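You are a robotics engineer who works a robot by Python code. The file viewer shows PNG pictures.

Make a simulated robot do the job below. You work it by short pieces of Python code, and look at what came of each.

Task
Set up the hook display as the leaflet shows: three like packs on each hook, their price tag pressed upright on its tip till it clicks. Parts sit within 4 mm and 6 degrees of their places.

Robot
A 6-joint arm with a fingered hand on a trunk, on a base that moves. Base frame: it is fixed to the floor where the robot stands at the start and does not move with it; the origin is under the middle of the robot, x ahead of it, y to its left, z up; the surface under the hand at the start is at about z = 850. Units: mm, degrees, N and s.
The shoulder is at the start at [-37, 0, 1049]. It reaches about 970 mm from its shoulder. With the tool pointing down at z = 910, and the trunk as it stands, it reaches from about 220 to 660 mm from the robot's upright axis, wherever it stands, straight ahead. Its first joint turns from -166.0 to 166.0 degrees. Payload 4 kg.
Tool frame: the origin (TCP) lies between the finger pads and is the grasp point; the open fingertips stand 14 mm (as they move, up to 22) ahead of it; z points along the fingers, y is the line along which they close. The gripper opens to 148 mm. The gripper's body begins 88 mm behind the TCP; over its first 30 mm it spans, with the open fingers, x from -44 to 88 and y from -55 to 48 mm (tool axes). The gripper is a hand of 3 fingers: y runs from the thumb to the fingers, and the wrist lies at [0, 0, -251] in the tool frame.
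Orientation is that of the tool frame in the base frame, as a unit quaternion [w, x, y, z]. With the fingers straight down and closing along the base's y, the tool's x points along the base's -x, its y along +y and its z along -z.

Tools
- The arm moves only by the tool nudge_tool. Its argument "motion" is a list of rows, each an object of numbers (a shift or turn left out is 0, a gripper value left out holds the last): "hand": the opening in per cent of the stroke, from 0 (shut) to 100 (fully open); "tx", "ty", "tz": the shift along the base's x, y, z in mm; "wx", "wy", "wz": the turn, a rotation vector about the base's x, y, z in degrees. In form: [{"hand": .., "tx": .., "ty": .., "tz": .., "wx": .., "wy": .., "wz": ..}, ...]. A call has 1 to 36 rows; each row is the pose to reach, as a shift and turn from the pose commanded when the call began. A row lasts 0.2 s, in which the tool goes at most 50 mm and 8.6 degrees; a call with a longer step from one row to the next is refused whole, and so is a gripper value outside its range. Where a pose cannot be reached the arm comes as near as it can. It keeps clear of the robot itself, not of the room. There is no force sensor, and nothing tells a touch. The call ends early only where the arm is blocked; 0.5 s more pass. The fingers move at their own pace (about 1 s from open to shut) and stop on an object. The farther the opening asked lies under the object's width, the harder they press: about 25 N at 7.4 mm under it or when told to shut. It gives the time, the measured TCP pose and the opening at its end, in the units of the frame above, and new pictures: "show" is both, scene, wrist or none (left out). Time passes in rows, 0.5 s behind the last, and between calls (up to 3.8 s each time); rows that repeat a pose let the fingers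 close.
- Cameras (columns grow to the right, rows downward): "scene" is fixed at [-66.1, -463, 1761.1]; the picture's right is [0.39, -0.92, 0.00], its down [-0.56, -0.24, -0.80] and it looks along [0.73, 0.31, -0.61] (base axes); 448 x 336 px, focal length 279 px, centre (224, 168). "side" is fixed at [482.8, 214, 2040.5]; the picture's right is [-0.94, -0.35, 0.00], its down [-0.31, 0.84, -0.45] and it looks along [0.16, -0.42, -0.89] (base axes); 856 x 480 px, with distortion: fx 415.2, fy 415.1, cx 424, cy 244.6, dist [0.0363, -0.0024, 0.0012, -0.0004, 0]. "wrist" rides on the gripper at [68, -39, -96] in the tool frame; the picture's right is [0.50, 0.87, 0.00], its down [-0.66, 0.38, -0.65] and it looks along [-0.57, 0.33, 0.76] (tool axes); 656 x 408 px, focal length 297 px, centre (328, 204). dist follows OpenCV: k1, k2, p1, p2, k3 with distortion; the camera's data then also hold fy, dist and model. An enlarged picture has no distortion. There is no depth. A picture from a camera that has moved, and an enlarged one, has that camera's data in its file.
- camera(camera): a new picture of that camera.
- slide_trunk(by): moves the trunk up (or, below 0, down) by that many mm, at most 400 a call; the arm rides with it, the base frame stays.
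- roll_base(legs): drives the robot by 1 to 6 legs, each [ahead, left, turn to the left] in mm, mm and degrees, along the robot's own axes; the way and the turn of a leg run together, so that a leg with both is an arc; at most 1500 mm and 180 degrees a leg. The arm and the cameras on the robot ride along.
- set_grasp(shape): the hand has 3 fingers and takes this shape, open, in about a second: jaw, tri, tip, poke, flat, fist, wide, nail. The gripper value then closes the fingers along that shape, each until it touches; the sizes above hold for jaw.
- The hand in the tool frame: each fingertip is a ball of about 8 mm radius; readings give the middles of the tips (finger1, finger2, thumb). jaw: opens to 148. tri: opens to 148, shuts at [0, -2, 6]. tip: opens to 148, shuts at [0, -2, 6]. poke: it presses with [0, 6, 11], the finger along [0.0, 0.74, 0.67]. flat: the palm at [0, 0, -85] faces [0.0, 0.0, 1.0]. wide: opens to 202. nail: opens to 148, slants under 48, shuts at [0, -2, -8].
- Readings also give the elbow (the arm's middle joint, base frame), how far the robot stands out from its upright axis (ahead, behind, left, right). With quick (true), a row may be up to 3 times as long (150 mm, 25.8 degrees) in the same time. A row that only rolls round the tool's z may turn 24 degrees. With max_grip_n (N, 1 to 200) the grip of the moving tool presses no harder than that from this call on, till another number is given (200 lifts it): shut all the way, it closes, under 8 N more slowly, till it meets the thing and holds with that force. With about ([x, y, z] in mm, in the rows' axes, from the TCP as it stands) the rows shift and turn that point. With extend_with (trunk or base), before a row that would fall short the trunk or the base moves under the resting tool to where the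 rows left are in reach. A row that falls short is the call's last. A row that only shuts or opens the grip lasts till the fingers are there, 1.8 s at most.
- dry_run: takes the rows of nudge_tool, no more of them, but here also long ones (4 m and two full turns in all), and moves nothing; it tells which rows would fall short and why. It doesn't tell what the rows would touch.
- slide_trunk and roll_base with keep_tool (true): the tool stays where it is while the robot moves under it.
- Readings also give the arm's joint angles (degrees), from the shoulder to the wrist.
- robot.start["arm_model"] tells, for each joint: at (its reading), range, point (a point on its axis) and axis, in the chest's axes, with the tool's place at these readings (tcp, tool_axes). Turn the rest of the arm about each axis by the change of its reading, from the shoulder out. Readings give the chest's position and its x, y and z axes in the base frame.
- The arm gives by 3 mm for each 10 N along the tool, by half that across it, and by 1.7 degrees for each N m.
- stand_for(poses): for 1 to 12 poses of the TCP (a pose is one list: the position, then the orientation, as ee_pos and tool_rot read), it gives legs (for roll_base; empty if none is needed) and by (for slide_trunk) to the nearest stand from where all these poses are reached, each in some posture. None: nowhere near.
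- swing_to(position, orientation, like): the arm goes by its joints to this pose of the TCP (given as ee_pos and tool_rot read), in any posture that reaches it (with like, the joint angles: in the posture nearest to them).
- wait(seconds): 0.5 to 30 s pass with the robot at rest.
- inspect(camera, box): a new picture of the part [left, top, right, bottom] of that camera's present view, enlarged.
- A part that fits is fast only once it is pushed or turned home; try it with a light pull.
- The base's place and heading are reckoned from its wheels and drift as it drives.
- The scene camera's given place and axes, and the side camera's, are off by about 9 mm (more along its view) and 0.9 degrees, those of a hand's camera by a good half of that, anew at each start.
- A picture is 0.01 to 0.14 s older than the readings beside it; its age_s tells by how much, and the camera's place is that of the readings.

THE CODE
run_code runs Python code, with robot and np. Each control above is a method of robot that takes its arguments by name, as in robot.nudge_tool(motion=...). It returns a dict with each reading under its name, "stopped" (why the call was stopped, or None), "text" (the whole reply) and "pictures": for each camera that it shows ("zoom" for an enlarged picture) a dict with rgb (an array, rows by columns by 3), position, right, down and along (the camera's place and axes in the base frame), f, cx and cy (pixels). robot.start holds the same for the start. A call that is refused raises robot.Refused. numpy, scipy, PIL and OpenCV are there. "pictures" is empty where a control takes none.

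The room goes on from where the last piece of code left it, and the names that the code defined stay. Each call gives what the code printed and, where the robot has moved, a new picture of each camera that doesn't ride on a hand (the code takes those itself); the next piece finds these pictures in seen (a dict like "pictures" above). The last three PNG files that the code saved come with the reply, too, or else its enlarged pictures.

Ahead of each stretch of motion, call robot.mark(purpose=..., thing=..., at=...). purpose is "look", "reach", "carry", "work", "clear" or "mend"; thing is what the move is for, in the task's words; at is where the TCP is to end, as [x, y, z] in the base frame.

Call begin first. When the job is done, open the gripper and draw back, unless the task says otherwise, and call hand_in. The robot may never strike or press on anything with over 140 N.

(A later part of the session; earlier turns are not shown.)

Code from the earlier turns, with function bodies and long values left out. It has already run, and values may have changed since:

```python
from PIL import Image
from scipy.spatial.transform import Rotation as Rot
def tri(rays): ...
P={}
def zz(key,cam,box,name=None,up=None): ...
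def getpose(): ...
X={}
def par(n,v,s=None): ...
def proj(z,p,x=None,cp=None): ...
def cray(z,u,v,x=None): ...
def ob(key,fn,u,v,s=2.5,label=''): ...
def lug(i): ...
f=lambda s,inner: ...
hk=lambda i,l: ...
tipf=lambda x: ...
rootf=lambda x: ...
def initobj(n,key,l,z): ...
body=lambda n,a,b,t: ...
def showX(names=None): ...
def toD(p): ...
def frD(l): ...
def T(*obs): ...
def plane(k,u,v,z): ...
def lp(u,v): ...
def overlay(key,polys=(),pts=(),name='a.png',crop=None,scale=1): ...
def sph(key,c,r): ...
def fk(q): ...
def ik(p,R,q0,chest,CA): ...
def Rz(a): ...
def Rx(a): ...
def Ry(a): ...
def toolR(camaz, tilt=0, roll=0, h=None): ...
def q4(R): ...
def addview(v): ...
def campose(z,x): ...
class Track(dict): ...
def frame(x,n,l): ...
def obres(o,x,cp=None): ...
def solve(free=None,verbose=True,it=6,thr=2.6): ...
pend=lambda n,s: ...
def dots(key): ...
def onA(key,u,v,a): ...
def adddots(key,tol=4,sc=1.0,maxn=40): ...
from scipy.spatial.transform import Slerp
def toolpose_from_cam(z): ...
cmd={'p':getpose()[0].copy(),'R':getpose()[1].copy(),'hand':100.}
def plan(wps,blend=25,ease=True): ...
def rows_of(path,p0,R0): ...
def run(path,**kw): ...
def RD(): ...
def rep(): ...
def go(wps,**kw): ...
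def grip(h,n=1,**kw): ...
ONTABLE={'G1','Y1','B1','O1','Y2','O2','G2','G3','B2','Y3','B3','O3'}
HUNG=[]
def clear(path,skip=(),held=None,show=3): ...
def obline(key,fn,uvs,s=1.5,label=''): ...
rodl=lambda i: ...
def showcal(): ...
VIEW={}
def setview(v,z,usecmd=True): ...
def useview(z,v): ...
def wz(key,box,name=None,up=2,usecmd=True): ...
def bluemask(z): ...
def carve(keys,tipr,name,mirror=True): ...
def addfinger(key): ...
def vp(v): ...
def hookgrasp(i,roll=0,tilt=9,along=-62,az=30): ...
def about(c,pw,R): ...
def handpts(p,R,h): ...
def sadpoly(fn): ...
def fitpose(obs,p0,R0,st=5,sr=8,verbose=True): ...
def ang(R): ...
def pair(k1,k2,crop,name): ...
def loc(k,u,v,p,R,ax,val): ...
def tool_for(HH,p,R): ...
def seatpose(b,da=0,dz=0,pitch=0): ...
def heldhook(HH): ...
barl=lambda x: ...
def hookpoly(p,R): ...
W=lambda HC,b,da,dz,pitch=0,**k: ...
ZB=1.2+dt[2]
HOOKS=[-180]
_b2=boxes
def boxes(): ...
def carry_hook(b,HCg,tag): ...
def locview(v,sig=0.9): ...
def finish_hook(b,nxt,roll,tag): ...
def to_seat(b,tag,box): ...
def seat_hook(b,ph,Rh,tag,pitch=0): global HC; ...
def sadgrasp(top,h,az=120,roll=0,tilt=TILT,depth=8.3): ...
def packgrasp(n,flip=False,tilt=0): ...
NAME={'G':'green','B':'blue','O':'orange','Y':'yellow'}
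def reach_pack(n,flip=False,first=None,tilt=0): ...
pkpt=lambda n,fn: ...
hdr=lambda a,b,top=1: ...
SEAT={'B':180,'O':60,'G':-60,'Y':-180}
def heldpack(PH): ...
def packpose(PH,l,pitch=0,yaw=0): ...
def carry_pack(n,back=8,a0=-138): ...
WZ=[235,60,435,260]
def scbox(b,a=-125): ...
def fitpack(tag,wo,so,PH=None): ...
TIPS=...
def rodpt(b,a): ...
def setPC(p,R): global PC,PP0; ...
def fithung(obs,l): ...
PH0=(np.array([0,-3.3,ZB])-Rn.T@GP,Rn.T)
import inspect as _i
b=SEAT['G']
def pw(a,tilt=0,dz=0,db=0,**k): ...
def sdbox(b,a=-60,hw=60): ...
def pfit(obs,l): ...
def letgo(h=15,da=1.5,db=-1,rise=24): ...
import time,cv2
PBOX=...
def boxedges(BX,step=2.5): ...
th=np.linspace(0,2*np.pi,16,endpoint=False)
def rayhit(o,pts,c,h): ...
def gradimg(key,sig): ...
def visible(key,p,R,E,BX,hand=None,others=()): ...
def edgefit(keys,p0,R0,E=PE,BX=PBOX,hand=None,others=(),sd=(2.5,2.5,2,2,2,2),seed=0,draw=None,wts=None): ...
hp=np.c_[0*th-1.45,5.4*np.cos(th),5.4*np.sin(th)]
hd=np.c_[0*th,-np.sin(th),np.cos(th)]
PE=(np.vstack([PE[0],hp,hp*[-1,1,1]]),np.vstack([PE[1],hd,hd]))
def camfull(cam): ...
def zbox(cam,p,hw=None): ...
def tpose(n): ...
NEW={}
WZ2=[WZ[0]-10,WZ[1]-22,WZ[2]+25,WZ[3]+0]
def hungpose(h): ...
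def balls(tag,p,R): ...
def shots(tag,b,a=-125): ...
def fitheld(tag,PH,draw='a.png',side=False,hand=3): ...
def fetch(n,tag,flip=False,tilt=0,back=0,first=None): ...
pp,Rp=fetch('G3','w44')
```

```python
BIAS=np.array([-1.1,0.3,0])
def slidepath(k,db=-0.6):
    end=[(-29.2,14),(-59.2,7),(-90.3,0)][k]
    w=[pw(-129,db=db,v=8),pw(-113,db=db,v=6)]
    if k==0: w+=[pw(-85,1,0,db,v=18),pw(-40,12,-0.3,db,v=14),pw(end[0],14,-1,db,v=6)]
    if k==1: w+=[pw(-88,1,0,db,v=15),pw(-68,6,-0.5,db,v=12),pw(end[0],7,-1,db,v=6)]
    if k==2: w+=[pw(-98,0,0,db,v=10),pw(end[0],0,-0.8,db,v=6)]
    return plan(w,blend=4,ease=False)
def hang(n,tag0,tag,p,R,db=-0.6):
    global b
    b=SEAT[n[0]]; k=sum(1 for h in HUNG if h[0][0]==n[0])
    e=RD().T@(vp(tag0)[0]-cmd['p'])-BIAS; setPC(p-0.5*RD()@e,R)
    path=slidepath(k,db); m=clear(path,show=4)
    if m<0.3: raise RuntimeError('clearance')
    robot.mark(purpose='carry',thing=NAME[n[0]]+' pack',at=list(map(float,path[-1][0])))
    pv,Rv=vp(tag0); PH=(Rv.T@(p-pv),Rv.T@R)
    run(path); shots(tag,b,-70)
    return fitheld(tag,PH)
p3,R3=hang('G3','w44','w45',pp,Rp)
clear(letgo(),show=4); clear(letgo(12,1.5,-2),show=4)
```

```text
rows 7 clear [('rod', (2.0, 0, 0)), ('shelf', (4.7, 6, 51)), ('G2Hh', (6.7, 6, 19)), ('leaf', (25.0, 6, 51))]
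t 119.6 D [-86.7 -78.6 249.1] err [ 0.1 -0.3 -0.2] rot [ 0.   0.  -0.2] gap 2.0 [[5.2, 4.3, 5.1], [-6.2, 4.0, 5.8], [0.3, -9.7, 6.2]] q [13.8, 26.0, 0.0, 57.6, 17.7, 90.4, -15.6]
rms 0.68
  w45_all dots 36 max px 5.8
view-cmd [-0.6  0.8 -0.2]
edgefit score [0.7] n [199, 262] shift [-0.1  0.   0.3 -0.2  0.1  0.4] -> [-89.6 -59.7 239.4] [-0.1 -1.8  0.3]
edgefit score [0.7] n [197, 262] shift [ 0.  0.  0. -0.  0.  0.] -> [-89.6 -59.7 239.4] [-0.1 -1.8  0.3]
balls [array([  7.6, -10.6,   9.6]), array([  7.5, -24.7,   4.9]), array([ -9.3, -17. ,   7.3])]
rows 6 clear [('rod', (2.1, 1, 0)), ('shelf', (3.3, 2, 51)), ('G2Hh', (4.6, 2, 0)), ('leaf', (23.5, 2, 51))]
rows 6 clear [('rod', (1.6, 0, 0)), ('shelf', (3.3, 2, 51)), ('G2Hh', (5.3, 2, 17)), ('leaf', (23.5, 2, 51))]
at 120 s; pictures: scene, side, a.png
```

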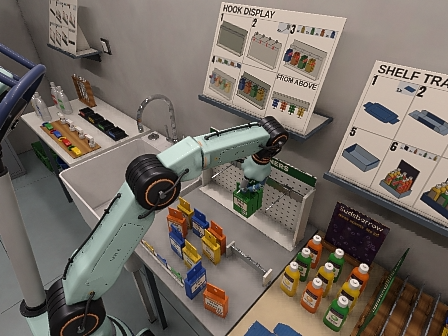

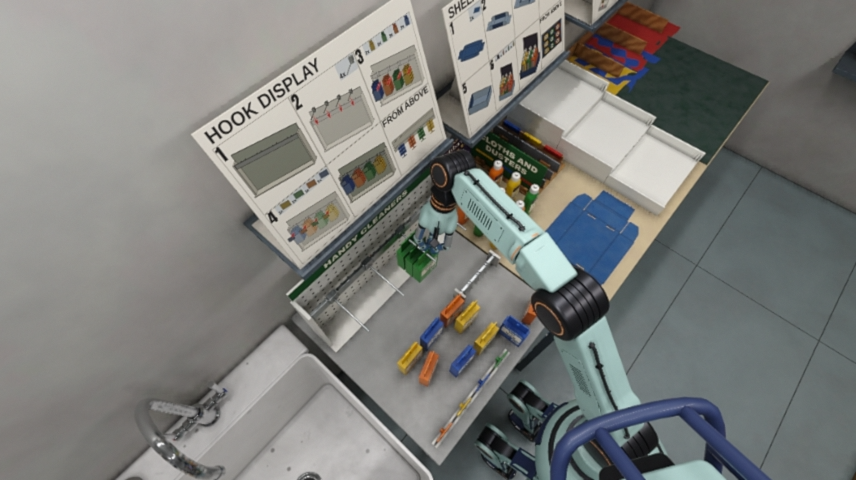

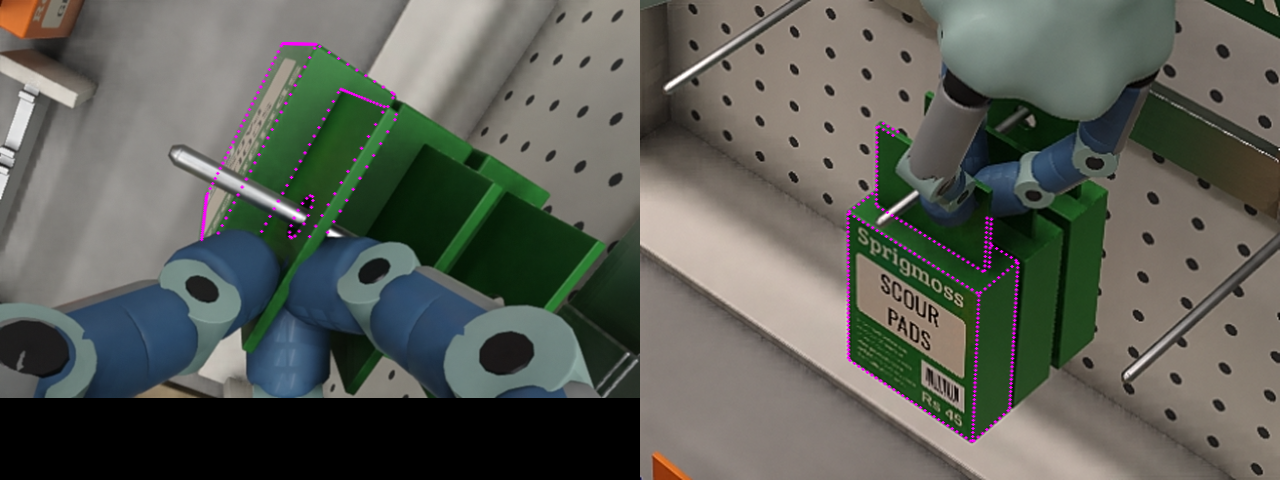

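```python
def release(n,tag,a,**k):
    path=letgo(**k); m=clear(path,show=3)
    if m<0: raise RuntimeError('clearance')
    robot.mark(purpose='clear',thing=NAME[n[0]]+' pack',at=list(map(float,path[-1][0])))
    run(path); HUNG.append((n,a,SEAT[n[0]])); shots(tag,SEAT[n[0]],-70); return fithook(tag,n[0],hand=k.get('h',15))
def fithook(tag,c,hand=15,draw='a.png'):
    if adddots(tag+'_all',3)>=5: locview(tag)
    pv,Rv=vp(tag); out={}
    hs=[h for h in HUNG if h[0][0]==c]
    for h in hs:
        p0,R0,_=hungpose(h); print(h[0],end=' ')
        out[h[0]]=edgefit([tag+'_z','sc_'+tag,'sd_'+tag],p0,R0,E=PE,hand=(pv,Rv,hand),others=[hungpose(o) for o in HUNG if o is not h],sd=(1.5,1,1,1,1.5,3),draw=draw if h is hs[-1] else None)
    return out
o=release('G3','w46',-90,h=14)
for n in sorted(ONTABLE):
    for flip in (False,True):
        if flip and n!='B3': continue
        pg,Rg=packgrasp(n,flip); print(n,flip,end=' '); clear([(pg,Rg,17.),(pg+[0,0,15],Rg,17.)],skip=(n+'h',),show=3)
```

```text
rows 6 clear [('rod', (1.9, 1, 0)), ('shelf', (3.3, 2, 51)), ('G2Hh', (4.9, 2, 0))]
t 121.9 D [-86.4 -80.5 274.1] err [ 0.4 -0.7  0.8] rot [ 0.1 -0.1 -0.2] gap 21.6 [[15.0, 8.7, 5.6], [-15.6, 9.8, 5.8], [0.1, -18.1, 6.4]] q [14.2, 26.6, 0.0, 52.5, 17.8, 94.7, -14.6]
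rms 0.18
view-cmd [-0.4 -0.1  0.6]
G1 edgefit score [0.8] n [60, 154, 200] shift [ 0.4  0.5  0.  -0.1 -0.2  0.1] -> [-29.6 -59.5 239.6] [-0.1 -1.4  0.1]
G2 edgefit score [0.7] n [110, 149, 215] shift [-0.8 -0.5 -0.3  0.6 -0.2 -0.1] -> [-60.8 -60.5 238.6] [ 0.6 -1.4 -0.1]
G3 edgefit score [0.7] n [225, 286, 298] shift [-0.7  0.1 -0.7 -0.   0.1 -0.1] -> [-90.7 -59.9 237.4] [-0.  -1.1 -0.1]
B1 False rows 2 clear [('O1h', (10.6, 0, 21)), ('B1', (25.8, 0, 16)), ('O1', (29.1, 0, 16))]
B2 False rows 2 clear [('Y3h', (15.4, 0, 21)), ('B2', (25.8, 0, 16)), ('Y3', (29.8, 0, 16))]
B3 False rows 2 clear [('Y3h', (9.2, 0, 22)), ('B3', (25.8, 0, 16)), ('Y3', (29.8, 0, 16))]
B3 True rows 2 clear [('B3', (25.8, 0, 16)), ('O3h', (40.1, 0, 3)), ('O3', (51.2, 0, 16))]
O1 False rows 2 clear [('Y2h', (7.6, 0, 37)), ('O1', (25.8, 0, 16)), ('Y2', (32.5, 0, 32))]
O2 False rows 2 clear [('B1h', (9.0, 0, 23)), ('Y1h', (21.4, 0, 19)), ('O2', (25.8, 0, 16))]
O3 False rows 2 clear [('O3', (25.8, 0, 16)), ('B3h', (77.1, 0, 9)), ('B3', (81.5, 0, 0))]
Y1 False rows 2 clear [('B1h', (12.0, 0, 21)), ('O2h', (14.5, 0, 38)), ('Y1', (25.8, 0, 16))]
Y2 False rows 2 clear [('O1h', (15.9, 0, 3)), ('Y2', (25.8, 0, 16)), ('O1', (33.6, 0, 16))]
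Y3 False rows 2 clear [('Y3', (25.8, 0, 16)), ('B3h', (28.1, 0, 21)), ('B3', (36.6, 0, 16))]
at 122 s; pictures: scene, side, a.png
```

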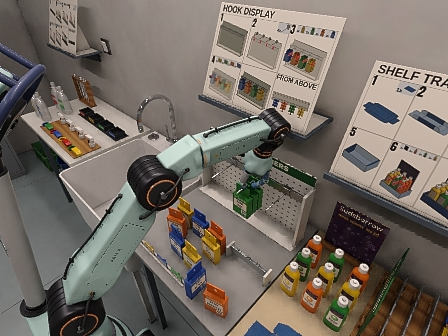

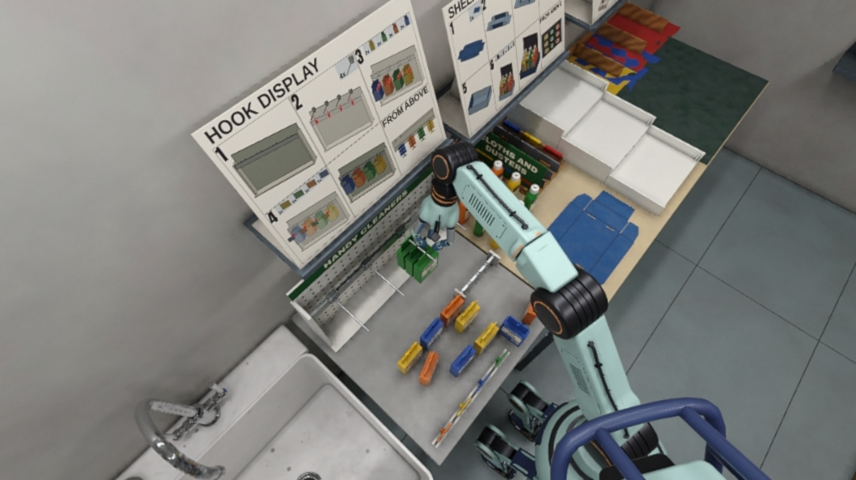

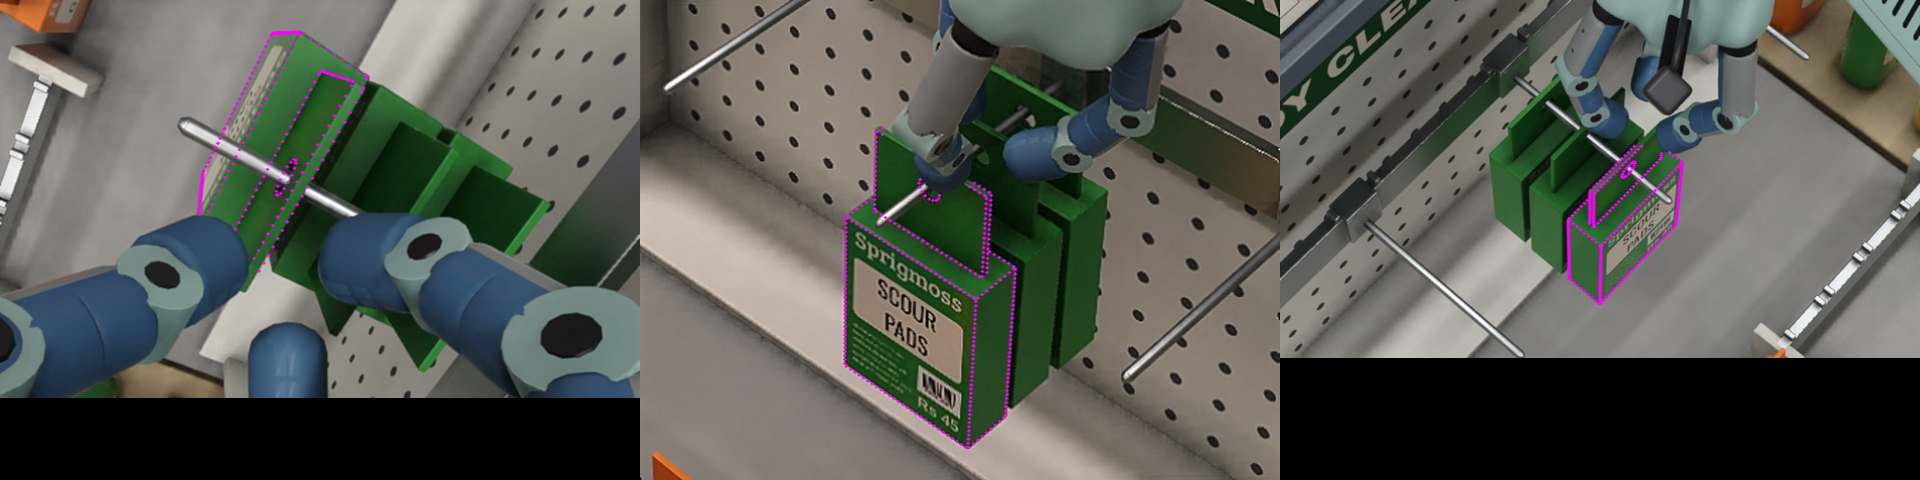

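```python
def dry(poses):
    r=robot.dry_run(motion=rows_of([(p,R,cmd['hand']) for p,R in poses],cmd['p'],cmd['R'])); return r['text'][:260]
for n in sorted(ONTABLE):
    for flip in (False,True):
        if flip and n!='B3': continue
        pg,Rg=packgrasp(n,flip); print(n,flip,dry([(frD([-170,-60,280]),cmd['R']),(pg+[0,0,100],Rg),(pg,Rg),(pg+[0,0,160],Rg)]))
for c in 'BOY':
    bb=SEAT[c]; w0=packpose(PH0,rodpt(bb,-138)); w1=packpose(PH0,rodpt(bb,-29),-14); w2=packpose(PH0,rodpt(bb,-59),-7);w3=packpose(PH0,rodpt(bb,-90),0)
    print(c,dry([(frD([-170,-60,280]),cmd['R']),(w0['p'],w0['R']),(w3['p'],w3['R']),(w2['p'],w2['R']),(w1['p'],w1['R'])]))
    for w in (w1,w2,w3): clear([(w['p'],w['R'],0.),(w['p']+RD()@[1.5,-1,5],w['R'],15.),(w['p']+RD()@[0,-1.5,24],w['R'],15.)],show=4)
def tipview(bb,cams,name,hw={'scene':14,'side':22}):
    ims=[]
    for cam in cams:
        k=f'tip_{cam}_{bb}'; z=zz(k,cam,zbox(cam,frD(rodpt(bb,-116)),hw[cam])); im=np.ascontiguousarray(z['rgb']).copy(); s_=480/im.shape[1]; im=cv2.resize(im,None,fx=s_,fy=s_,interpolation=cv2.INTER_CUBIC)
        for a in (-123,-121,-110,-100,-90):
            u=proj(z,frD(rodpt(bb,a)))/z['up']*s_-0.5; cv2.circle(im,(int(u[0]*16),int(u[1]*16)),24,(255,0,255),-1,cv2.LINE_AA,4)
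        ims.append(im)
    return np.vstack(ims)
Image.fromarray(np.hstack([tipview(bb,('scene','side'),None) for bb in (180,60,-60,-180)])).save('a.png')
```

```text
B1 False every row is in reach
fingertips at the last pose, as now bent (base frame): [[584.0, -93.0, 1142.0], [575.0, -121.0, 1133.0], [554.0, -98.0, 1137.0]]
B2 False every row is in reach
fingertips at the last pose, as now bent (base frame): [[480.0, -55.0, 1142.0], [470.0, -83.0, 1133.0], [450.0, -58.0, 1137.0]]
B3 False every row is in reach
fingertips at the last pose, as now bent (base frame): [[370.0, -165.0, 1142.0], [399.0, -173.0, 1133.0], [375.0, -195.0, 1137.0]]
B3 True would fall short: row 2, 3, 4 (row 2: the arm would meet the robot's body; short by 79.0 mm and 30.0 degrees; another posture of the arm reaches the last pose; with extend_with the robot looks for a place from which the rows are in reach)
fingertips at the las
O1 False every row is in reach
fingertips at the last pose, as now bent (base frame): [[553.0, -176.0, 1142.0], [542.0, -204.0, 1133.0], [522.0, -179.0, 1137.0]]
O2 False every row is in reach
fingertips at the last pose, as now bent (base frame): [[559.0, 1.0, 1142.0], [559.0, -29.0, 1133.0], [532.0, -13.0, 1137.0]]
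O3 False every row is in reach
fingertips at the last pose, as now bent (base frame): [[342.0, -268.0, 1142.0], [341.0, -297.0, 1133.0], [314.0, -280.0, 1137.0]]
Y1 False every row is in reach
fingertips at the last pose, as now bent (base frame): [[614.0, -10.0, 1142.0], [606.0, -39.0, 1133.0], [584.0, -16.0, 1137.0]]
Y2 False every row is in reach
fingertips at the last pose, as now bent (base frame): [[507.0, -174.0, 1142.0], [496.0, -202.0, 1133.0], [476.0, -177.0, 1137.0]]
Y3 False every row is in reach
fingertips at the last pose, as now bent (base frame): [[441.0, -135.0, 1142.0], [431.0, -163.0, 1133.0], [410.0, -138.0, 1137.0]]
B every row is in reach
fingertips at the last pose, as now bent (base frame): [[792.0, -29.0, 1107.0], [784.0, -58.0, 1098.0], [763.0, -34.0, 1095.0]]
rows 3 clear [('bar', (1.3, 1, 19)), ('shelf', (3.5, 1, 50)), ('rod', (5.6, 0, 0)), ('leaf', (24.4, 2, 50))]
rows 3 clear [('rod', (4.6, 0, 0)), ('shelf', (5.3, 1, 51)), ('leaf', (24.9, 1, 51)), ('bar', (28.5, 1, 21))]
rows 3 clear [('rod', (3.4, 0, 0)), ('shelf', (5.7, 1, 51)), ('leaf', (25.2, 1, 51)), ('bar', (51.3, 0, 27))]
O every row is in reach
fingertips at the last pose, as now bent (base frame): [[751.0, -140.0, 1107.0], [743.0, -169.0, 1098.0], [722.0, -145.0, 1095.0]]
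rows 3 clear [('bar', (1.3, 1, 19)), ('shelf', (3.5, 1, 50)), ('rod', (4.4, 0, 0)), ('leaf', (24.4, 2, 50))]
rows 3 clear [('rod', (2.9, 0, 0)), ('shelf', (5.3, 1, 51)), ('leaf', (24.9, 1, 51)), ('bar', (28.4, 1, 21))]
rows 3 clear [('rod', (1.1, 0, 0)), ('shelf', (5.6, 1, 51)), ('leaf', (25.2, 1, 51)), ('G2Hh', (26.7, 0, 27))]
Y every row is in reach
fingertips at the last pose, as now bent (base frame): [[667.0, -367.0, 1107.0], [659.0, -396.0, 1098.0], [638.0, -371.0, 1095.0]]
rows 3 clear [('bar', (1.3, 1, 19)), ('rod', (5.4, 0, 0)), ('sideR', (7.4, 1, 23)), ('shelf', (14.5, 2, 49))]
rows 3 clear [('rod', (4.2, 0, 0)), ('shelf', (19.0, 1, 50)), ('sideR', (24.1, 1, 25)), ('bar', (28.4, 1, 21))]
rows 3 clear [('rod', (2.9, 0, 0)), ('shelf', (22.7, 1, 50)), ('leaf', (42.5, 1, 51)), ('sideR', (45.8, 0, 27))]
at 122 s; pictures: scene, side, a.png
```

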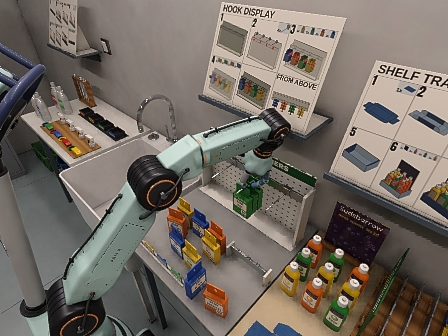

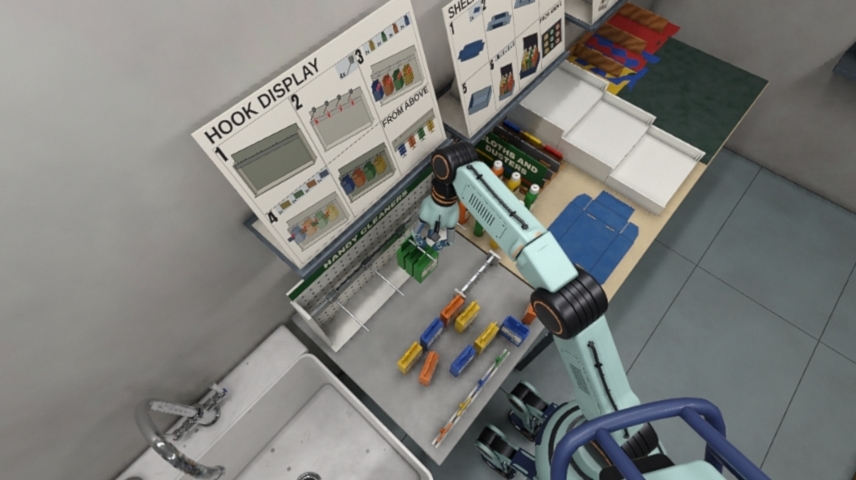

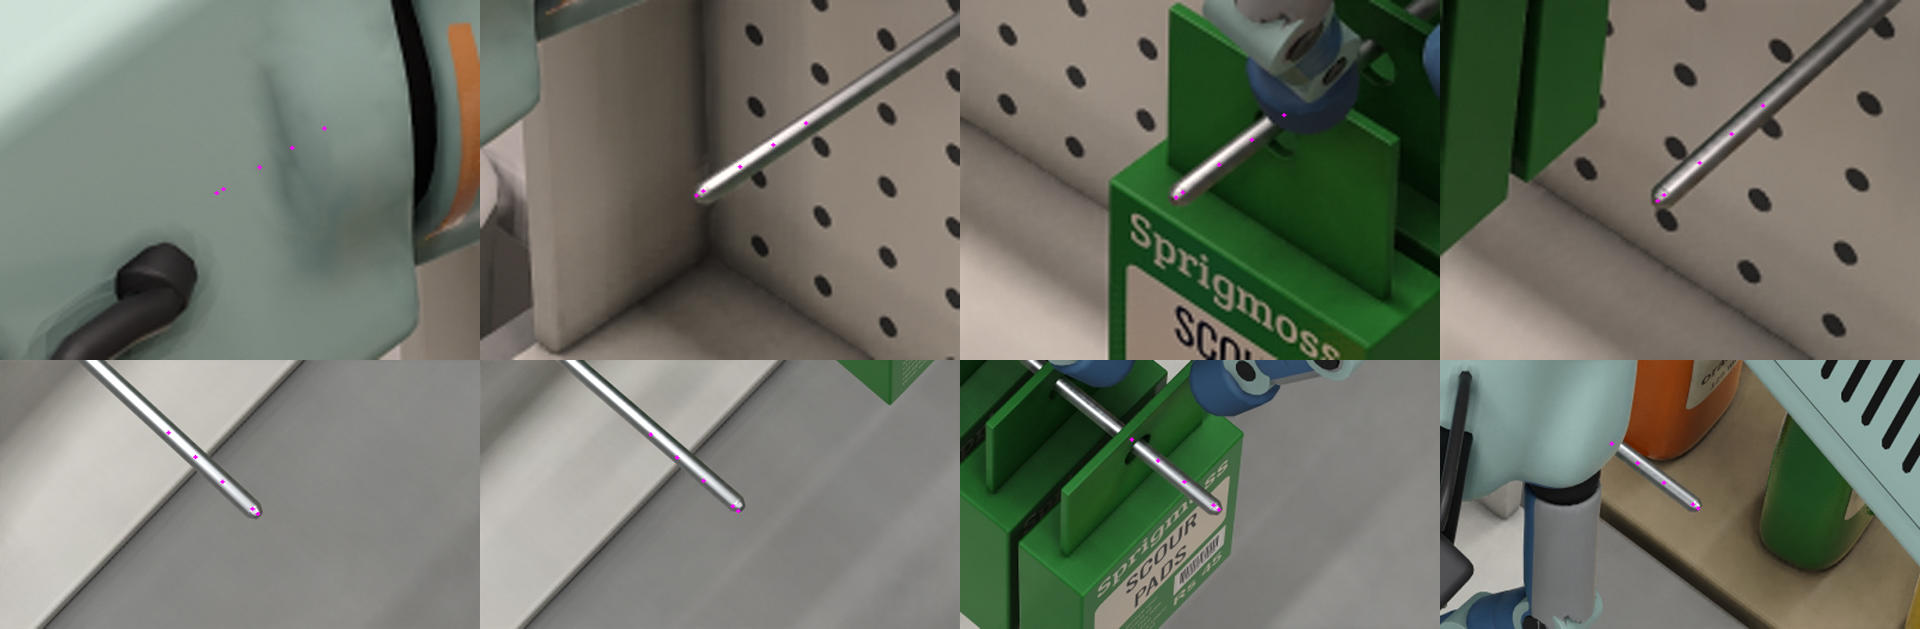

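```python
for x in boxes():
    if x[0] in('bar','shelf','sideR'): print(x[0],toD(x[1]),x[3])
TIPS[60]=np.array([TIPS[60][0],61.3,TIPS[60][2]+0.2]); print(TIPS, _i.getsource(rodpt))
def boxes(): return _b2()+[('rod',frD([-64,rodpt(b,-90)[1],241]),X['D_h'],[59,2,3]) for b in HOOKS]+[('saddle',frD([0,b,250]),X['D_h'],[7.5,13,13]) for b in HOOKS]
bb=180
for t in (13,14,16,18):
    w=packpose(PH0,rodpt(bb,-29.2)+[0,-.6,-1],-t)
    for h,da in ((12,1),(13,1.5),(15,1.5)):
        print(t,h,da,end=' '); clear([(w['p']+RD()@[da,-.6,1],w['R'],h),(w['p']+RD()@[da,-1,6],w['R'],h),(w['p']+RD()@[.7*da,-1.3,15],w['R'],h),(w['p']+RD()@[0,-1.5,24],w['R'],h)],show=3)
```

```text
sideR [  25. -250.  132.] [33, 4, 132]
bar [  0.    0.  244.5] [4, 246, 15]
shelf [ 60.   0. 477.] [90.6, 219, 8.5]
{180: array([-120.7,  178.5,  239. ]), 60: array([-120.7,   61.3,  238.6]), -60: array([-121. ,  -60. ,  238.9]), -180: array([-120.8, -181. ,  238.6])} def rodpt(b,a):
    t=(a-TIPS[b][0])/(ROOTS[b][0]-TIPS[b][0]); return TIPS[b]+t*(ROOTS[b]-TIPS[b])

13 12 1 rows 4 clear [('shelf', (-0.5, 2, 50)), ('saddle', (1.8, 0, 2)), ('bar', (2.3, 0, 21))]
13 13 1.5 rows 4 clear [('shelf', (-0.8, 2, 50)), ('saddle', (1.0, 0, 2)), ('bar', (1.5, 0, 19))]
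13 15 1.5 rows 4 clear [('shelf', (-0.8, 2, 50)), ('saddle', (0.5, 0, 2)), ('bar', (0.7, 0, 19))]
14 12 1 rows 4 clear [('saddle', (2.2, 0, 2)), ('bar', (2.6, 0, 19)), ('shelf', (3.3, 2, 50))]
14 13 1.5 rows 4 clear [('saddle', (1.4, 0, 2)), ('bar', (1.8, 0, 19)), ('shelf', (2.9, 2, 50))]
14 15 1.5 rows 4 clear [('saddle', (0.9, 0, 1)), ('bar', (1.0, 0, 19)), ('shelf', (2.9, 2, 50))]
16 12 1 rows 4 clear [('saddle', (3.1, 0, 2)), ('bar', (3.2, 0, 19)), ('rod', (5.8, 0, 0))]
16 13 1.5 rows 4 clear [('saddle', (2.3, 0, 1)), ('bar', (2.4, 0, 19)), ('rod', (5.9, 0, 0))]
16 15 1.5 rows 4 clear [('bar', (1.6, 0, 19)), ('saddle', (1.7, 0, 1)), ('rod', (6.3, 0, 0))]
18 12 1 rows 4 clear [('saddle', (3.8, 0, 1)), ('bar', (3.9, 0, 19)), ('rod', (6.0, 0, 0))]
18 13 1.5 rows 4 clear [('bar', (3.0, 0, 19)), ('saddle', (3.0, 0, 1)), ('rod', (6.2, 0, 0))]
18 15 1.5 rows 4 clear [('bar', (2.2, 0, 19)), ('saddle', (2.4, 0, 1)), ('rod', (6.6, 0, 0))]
at 122 s; pictures: none, as the robot has not moved
```

```python
def slidepath(k,db=-0.6):
    w=[pw(-129,db=db,v=8),pw(-113,db=db,v=6)]
    if k==0: w+=[pw(-85,1.5,0,db,v=18),pw(-40,12.5,-0.3,db,v=14),pw(-29.7,14.5,-1,db,v=6)]
    if k==1: w+=[pw(-88,1,0,db,v=15),pw(-68,6,-0.5,db,v=12),pw(-59.2,7,-1,db,v=6)]
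    if k==2: w+=[pw(-98,0,0,db,v=10),pw(-90.3,0,-0.8,db,v=6)]
    return plan(w,blend=4,ease=False)
def fitheld(tag,PH,draw='a.png',cams=('sc','sd'),hand=3):
    if adddots(tag+'_all',3)>=5: locview(tag)
    pv,Rv=vp(tag); keys=[tag+'_z']+[c+'_'+tag for c in cams]; wts=[1.4]+[0.8]*len(cams)
    p,R=edgefit(keys,pv+Rv@PH[0],Rv@PH[1],E=PE,hand=(pv,Rv,hand),wts=wts)
    p,R=edgefit(keys,p,R,E=PE,hand=(pv,Rv,hand),sd=(1.2,1.2,1.5,1,1,1),draw=draw,seed=1,wts=wts)
    print('balls',balls(tag,p,R)); return p,R
pv,Rv=vp('w45'); PH3=(Rv.T@(p3-pv),Rv.T@R3); print(PH0,PH3)
pp,Rp=fetch('B1','w47')
```

```text
(array([16. , -3.3, 14.1]), array([[-0. ,  1. ,  0.3],
       [ 1. ,  0. ,  0. ],
       [ 0. ,  0.3, -1. ]])) (array([14.5, -1.8, 14.2]), array([[-0. ,  1. ,  0.3],
       [ 1. ,  0. , -0. ],
       [-0. ,  0.3, -1. ]]))
rows 9 clear [('O1h', (10.6, 8, 21)), ('G3Hh', (10.8, 0, 16)), ('rod', (24.9, 1, 16)), ('B1', (25.8, 8, 16))]
t 124.0 D [-200.3   28.2  129.4] err [ 0.2 -0.   0.7] rot [0.1 0.1 0.1] gap 26.3 [[16.7, 9.9, 4.8], [-17.9, 10.2, 5.6], [0.5, -21.4, 5.9]] q [2.5, 10.1, 0.0, 103.5, 18.2, 58.8, -14.6]
edgefit score [0.7] n [221] shift [ 0.1 -0.8 -0.2  0.1 -0.2 -0.3] -> [-204.6   46.3  119. ] [ 0.1 -0.2  1.9]
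hand off by [0.3 1.1 0.5]
t 125.5 D [-200.4   28.2  129.7] err [0.1 0.  1. ] rot [0.1 0.1 0.1] gap 4.8 [[5.7, 3.4, 7.1], [-9.3, 5.2, 5.1], [0.3, -12.3, 5.8]] q [2.5, 10.0, 0.0, 103.5, 18.2, 58.8, -14.5]
rows 9 clear [('rod', (3.5, 8, 0)), ('O1', (17.1, 0, 70)), ('Y1', (17.1, 0, 55)), ('O2', (23.5, 0, 64))]
t 128.3 D [-133.2  159.2  247.7] err [ 1.5 -0.2 -0.8] rot [-0.  -0.1  0.1] gap 4.2 [[5.2, 4.4, 4.7], [-5.7, 4.5, 5.4], [-0.1, -9.4, 5.9]] q [-13.4, 16.3, 0.0, 73.6, 12.5, 76.8, 10.5]
rms 0.23
view-cmd [ 0.   0.9 -0.2]
edgefit score [0.6] n [205, 245, 140] shift [ 0.  -1.5 -0.4 -1.9 -1.5  0.8] -> [-138.   177.9  238.5] [-1.9 -1.5  0.9]
edgefit score [0.7] n [197, 244, 126] shift [ 0.4  0.  -0.9  0.1 -0.1  0.6] -> [-137.6  177.9  237.6] [-1.8 -1.5  1.5]
balls [array([  8.3, -11. ,  10.7]), array([  7.9, -24.6,   5.9]), array([ -8.7, -17. ,   7.9])]
at 128 s; pictures: scene, side, c.png, a.png
```

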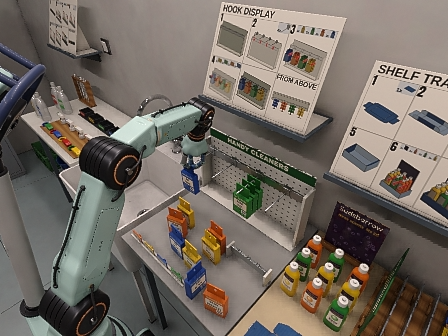

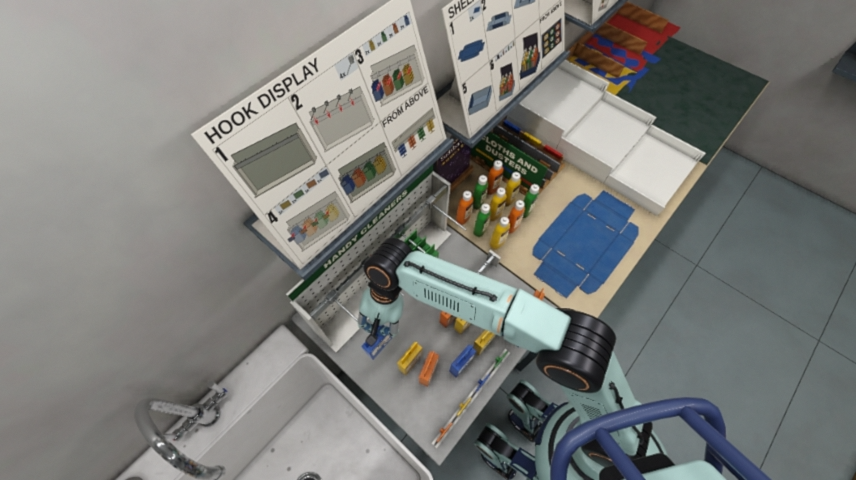

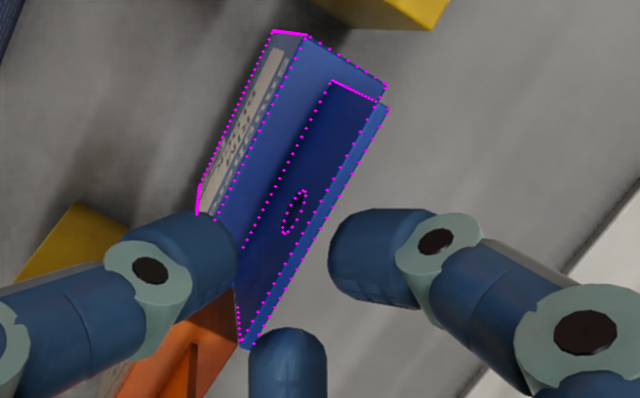

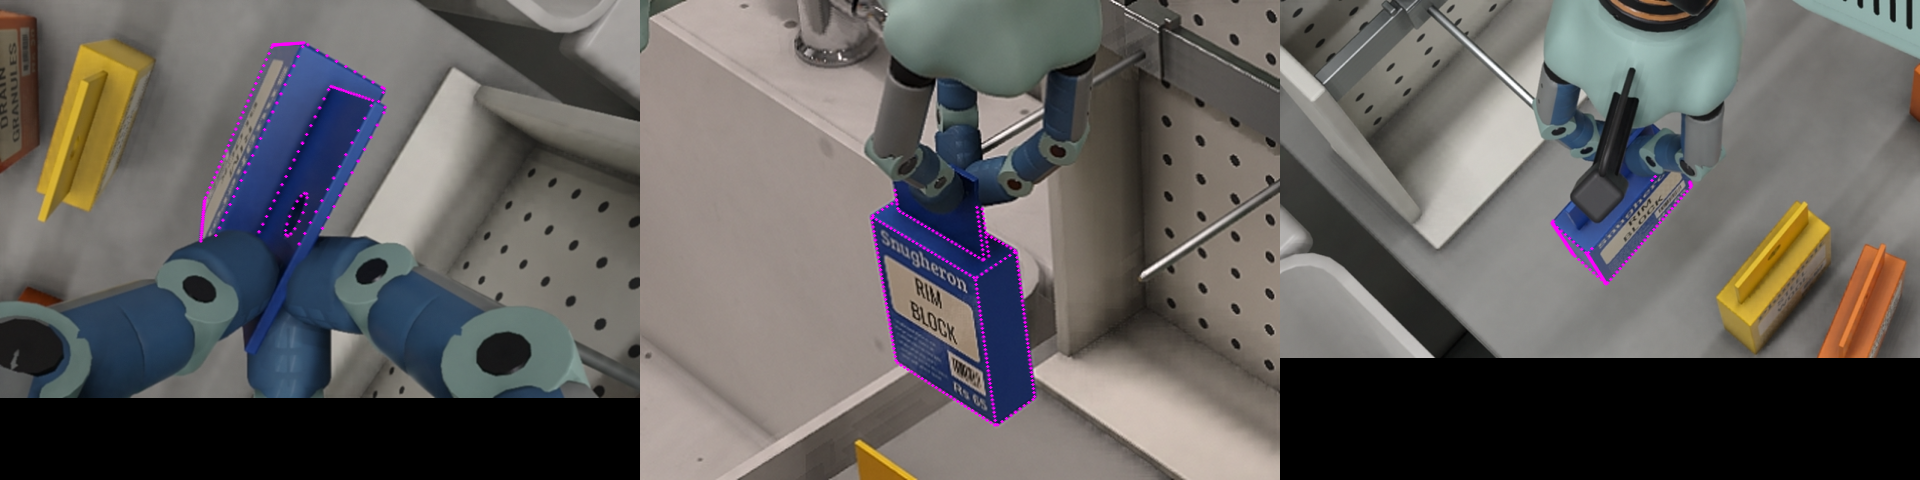

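```python
p3,R3=hang('B1','w47','w48',pp,Rp)
clear(letgo(13),show=4)
```

```text
rows 11 clear [('rod', (2.9, 0, 0)), ('saddle', (6.8, 10, 3)), ('bar', (8.3, 10, 21)), ('shelf', (10.1, 5, 51))]
t 130.9 D [-29.6 159.8 251.5] err [-0.2 -0.1  0.7] rot [0.1 0.1 0.1] gap 4.2 [[5.2, 4.4, 4.7], [-5.7, 4.5, 5.4], [-0.1, -9.4, 5.9]] q [-11.5, 23.9, 0.0, 62.2, 12.8, 66.6, 6.9]
rms 0.21
view-cmd [-0.1  0.8  0.6]
edgefit score [0.6] n [197, 226, 193] shift [-0.5 -0.1  0.4 -0.8  1.9  1.1] -> [-30.  178.6 241.1] [ -0.8 -14.    1. ]
edgefit score [0.6] n [197, 230, 189] shift [ 0.1  0.  -0.2 -0.   0.   0. ] -> [-29.9 178.6 241. ] [ -0.9 -14.    1. ]
balls [array([  8.2, -11.2,  10.6]), array([  7.7, -24.7,   5.5]), array([ -8.8, -16.8,   7.2])]
rows 6 clear [('saddle', (2.5, 2, 1)), ('bar', (3.3, 2, 19)), ('rod', (5.9, 1, 0)), ('shelf', (6.8, 4, 50))]
at 131 s; pictures: scene, side, a.png
```

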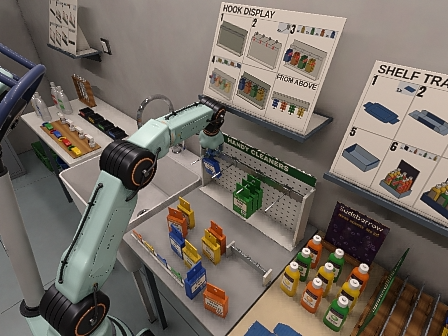

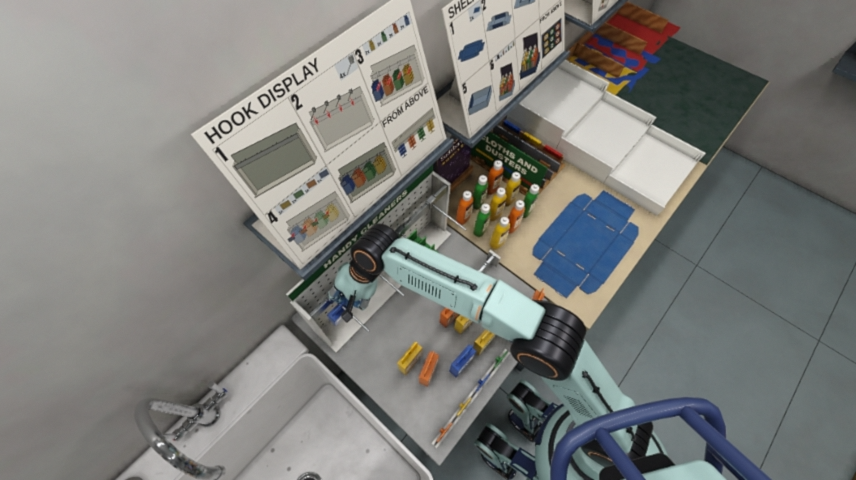

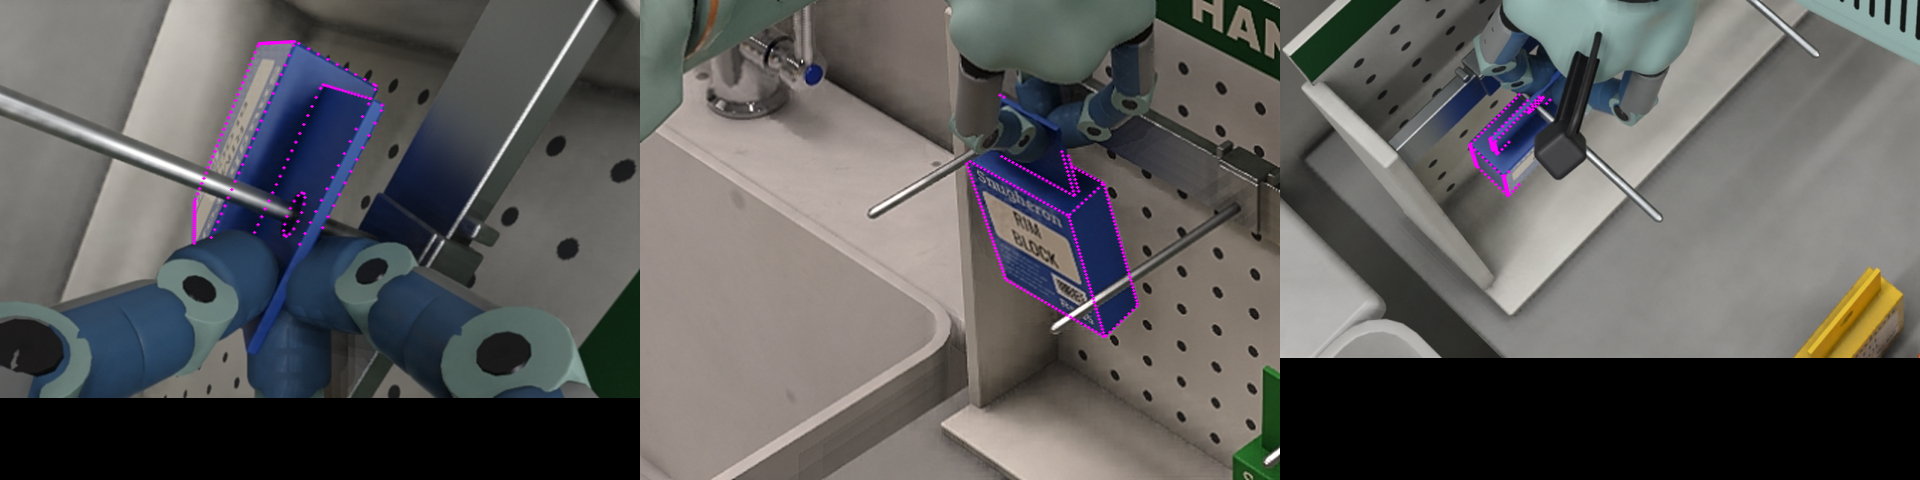

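```python
def okhang(o,tol=2.6):
    ok=True
    for n,(p,R) in o.items():
        h=[x for x in HUNG if x[0]==n][0]; ok&=abs(toD(p)[0]-h[1])<tol and np.abs(ang(R)).max()<5
    return ok
def release(n,tag,a,**k):
    path=letgo(**k); m=clear(path,show=3)
    if m<0: raise RuntimeError('clearance')
    robot.mark(purpose='clear',thing=NAME[n[0]]+' pack',at=list(map(float,path[-1][0])))
    run(path); HUNG.append((n,a,SEAT[n[0]])); shots(tag,SEAT[n[0]],-70); return fithook(tag,n[0],hand=k.get('h',15),draw='b.png')
def hungpose(h): return frD(rodpt(h[2],h[1])-[0,0,1.7]),RD()@Ry(-1.2),PBOX
o=release('B1','w49',-29.7,h=13)
if okhang(o): pp,Rp=fetch('B2','w50')
```

```text
rows 6 clear [('saddle', (2.5, 2, 1)), ('bar', (3.3, 2, 19)), ('rod', (5.9, 1, 0))]
t 133.2 D [-28.6 157.6 274.6] err [ 0.8 -0.8 -0.2] rot [0.1 0.1 0.1] gap 20.0 [[15.5, 9.0, 5.5], [-14.9, 8.5, 6.0], [0.4, -18.1, 6.3]] q [-11.3, 24.2, 0.0, 57.9, 12.6, 70.7, 7.7]
rms 0.67
  w49_all dots 24 max px 4.0
view-cmd [0.9 0.3 0.3]
B1 edgefit score [0.7] n [193, 277, 195] shift [-2.7 -0.4  0.4  0.1  0.3 -4.2] -> [-32.4 178.7 239.7] [ 0.2 -0.9 -4.2]
at 133 s; pictures: scene, side, b.png
```

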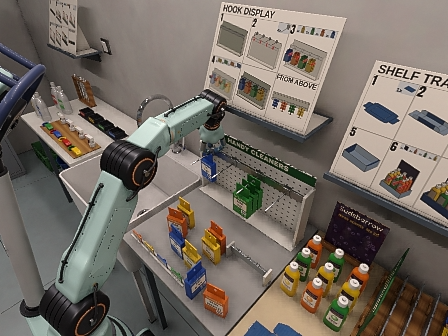

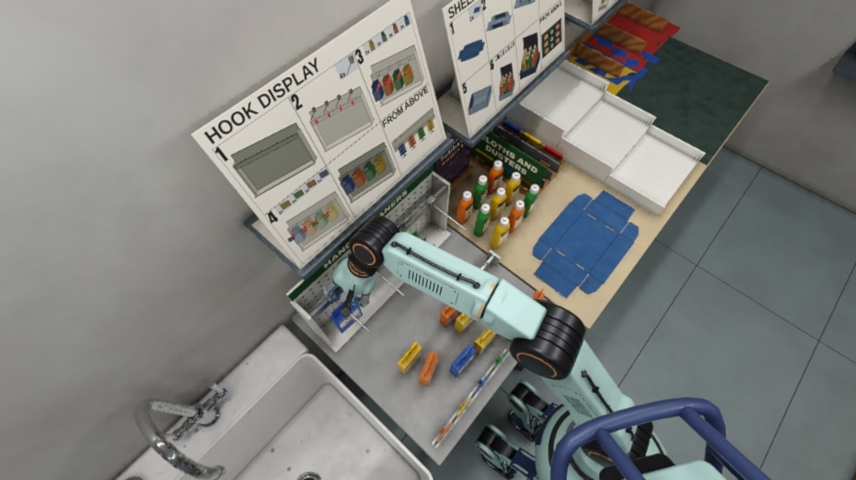

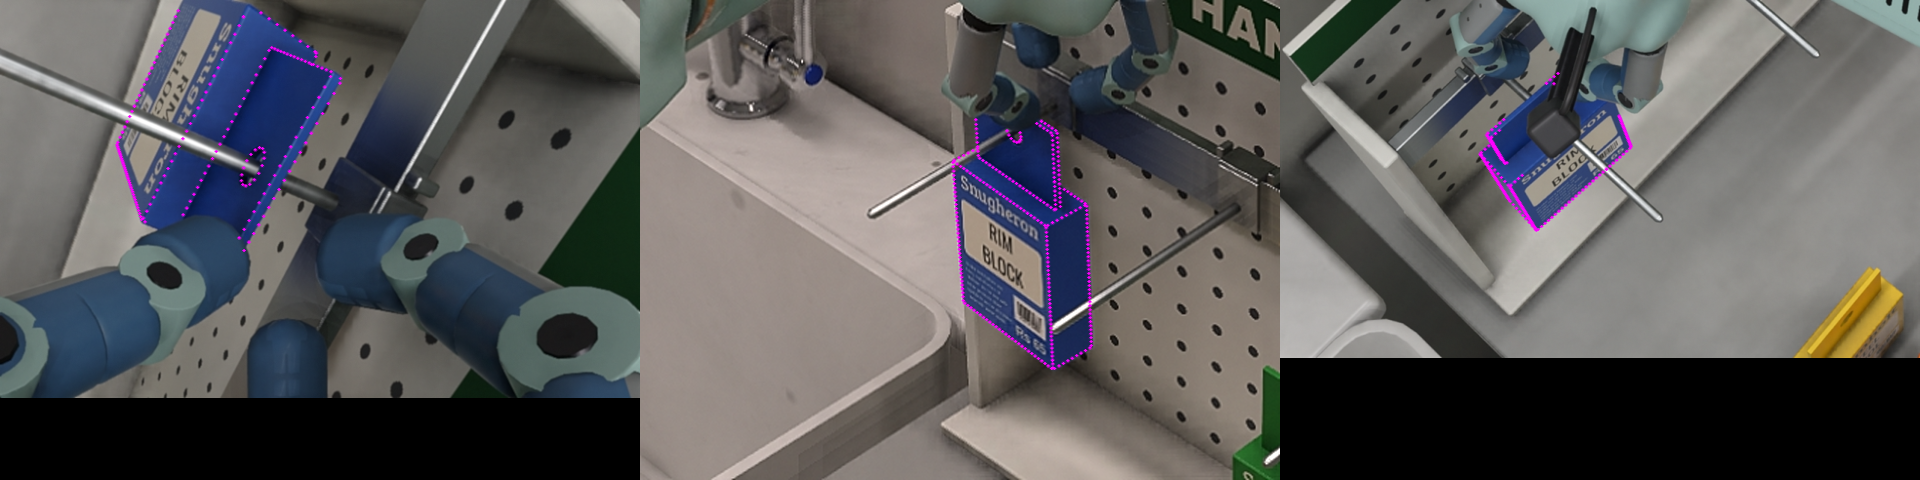

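```python
HUNG[-1]=('B1',-32.4,180)
pp,Rp=fetch('B2','w50')
```

```text
rows 13 clear [('Y3h', (15.4, 12, 21)), ('B1Hh', (17.5, 0, 16)), ('B2', (25.8, 12, 16)), ('shelf', (26.4, 0, 50))]
t 136.3 D [-311.6   27.5  128.9] err [ 0.2 -0.6  0.2] rot [ 0.1  0.  -0.2] gap 26.1 [[18.5, 11.4, 5.7], [-18.1, 11.5, 4.8], [0.5, -20.8, 6.2]] q [3.6, -5.7, 0.0, 125.5, 20.1, 52.0, -14.3]
edgefit score [0.6] n [222] shift [ 0.9 -0.6  0.2  0.1 -0.2 -0. ] -> [-313.7   46.6  119.4] [ 0.1 -0.2 -2. ]
hand off by [-0.7  0.4  0.3]
t 137.6 D [-311.5   27.6  128.9] err [ 0.3 -0.4  0.2] rot [ 0.1 -0.   0. ] gap 4.0 [[6.9, 5.0, 5.3], [-9.2, 6.4, 6.2], [0.4, -11.4, 6.1]] q [3.6, -5.7, 0.0, 125.5, 20.1, 52.0, -14.2]
rows 11 clear [('rod', (3.5, 10, 0)), ('Y1h', (15.4, 7, 70)), ('Y3', (18.2, 0, 70)), ('O2h', (22.6, 5, 70))]
t 140.7 D [-133.7  159.4  249. ] err [1.  0.  0.5] rot [ 0.1  0.  -0.3] gap 2.0 [[6.8, 5.0, 4.5], [-6.1, 5.2, 4.5], [-0.5, -8.1, 6.1]] q [-13.3, 16.2, 0.0, 73.7, 12.5, 76.8, 10.8]
rms 0.23
view-cmd [-0.2 -0.4  0.1]
edgefit score [0.6] n [205, 245, 140] shift [ 2.  -0.8 -1.2 -1.2 -2.6 -0.8] -> [-136.   177.3  237.9] [-1.2 -2.6 -1. ]
edgefit score [0.6] n [197, 243, 129] shift [ 0.   0.  -0.1 -0.  -0.  -0. ] -> [-136.   177.3  237.7] [-1.2 -2.6 -1. ]
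balls [array([ 7.9, -9.9, 11.3]), array([  8.1, -25.7,   6.8]), array([ -8.3, -18.4,   8. ])]
at 141 s; pictures: scene, side, c.png, a.png
```

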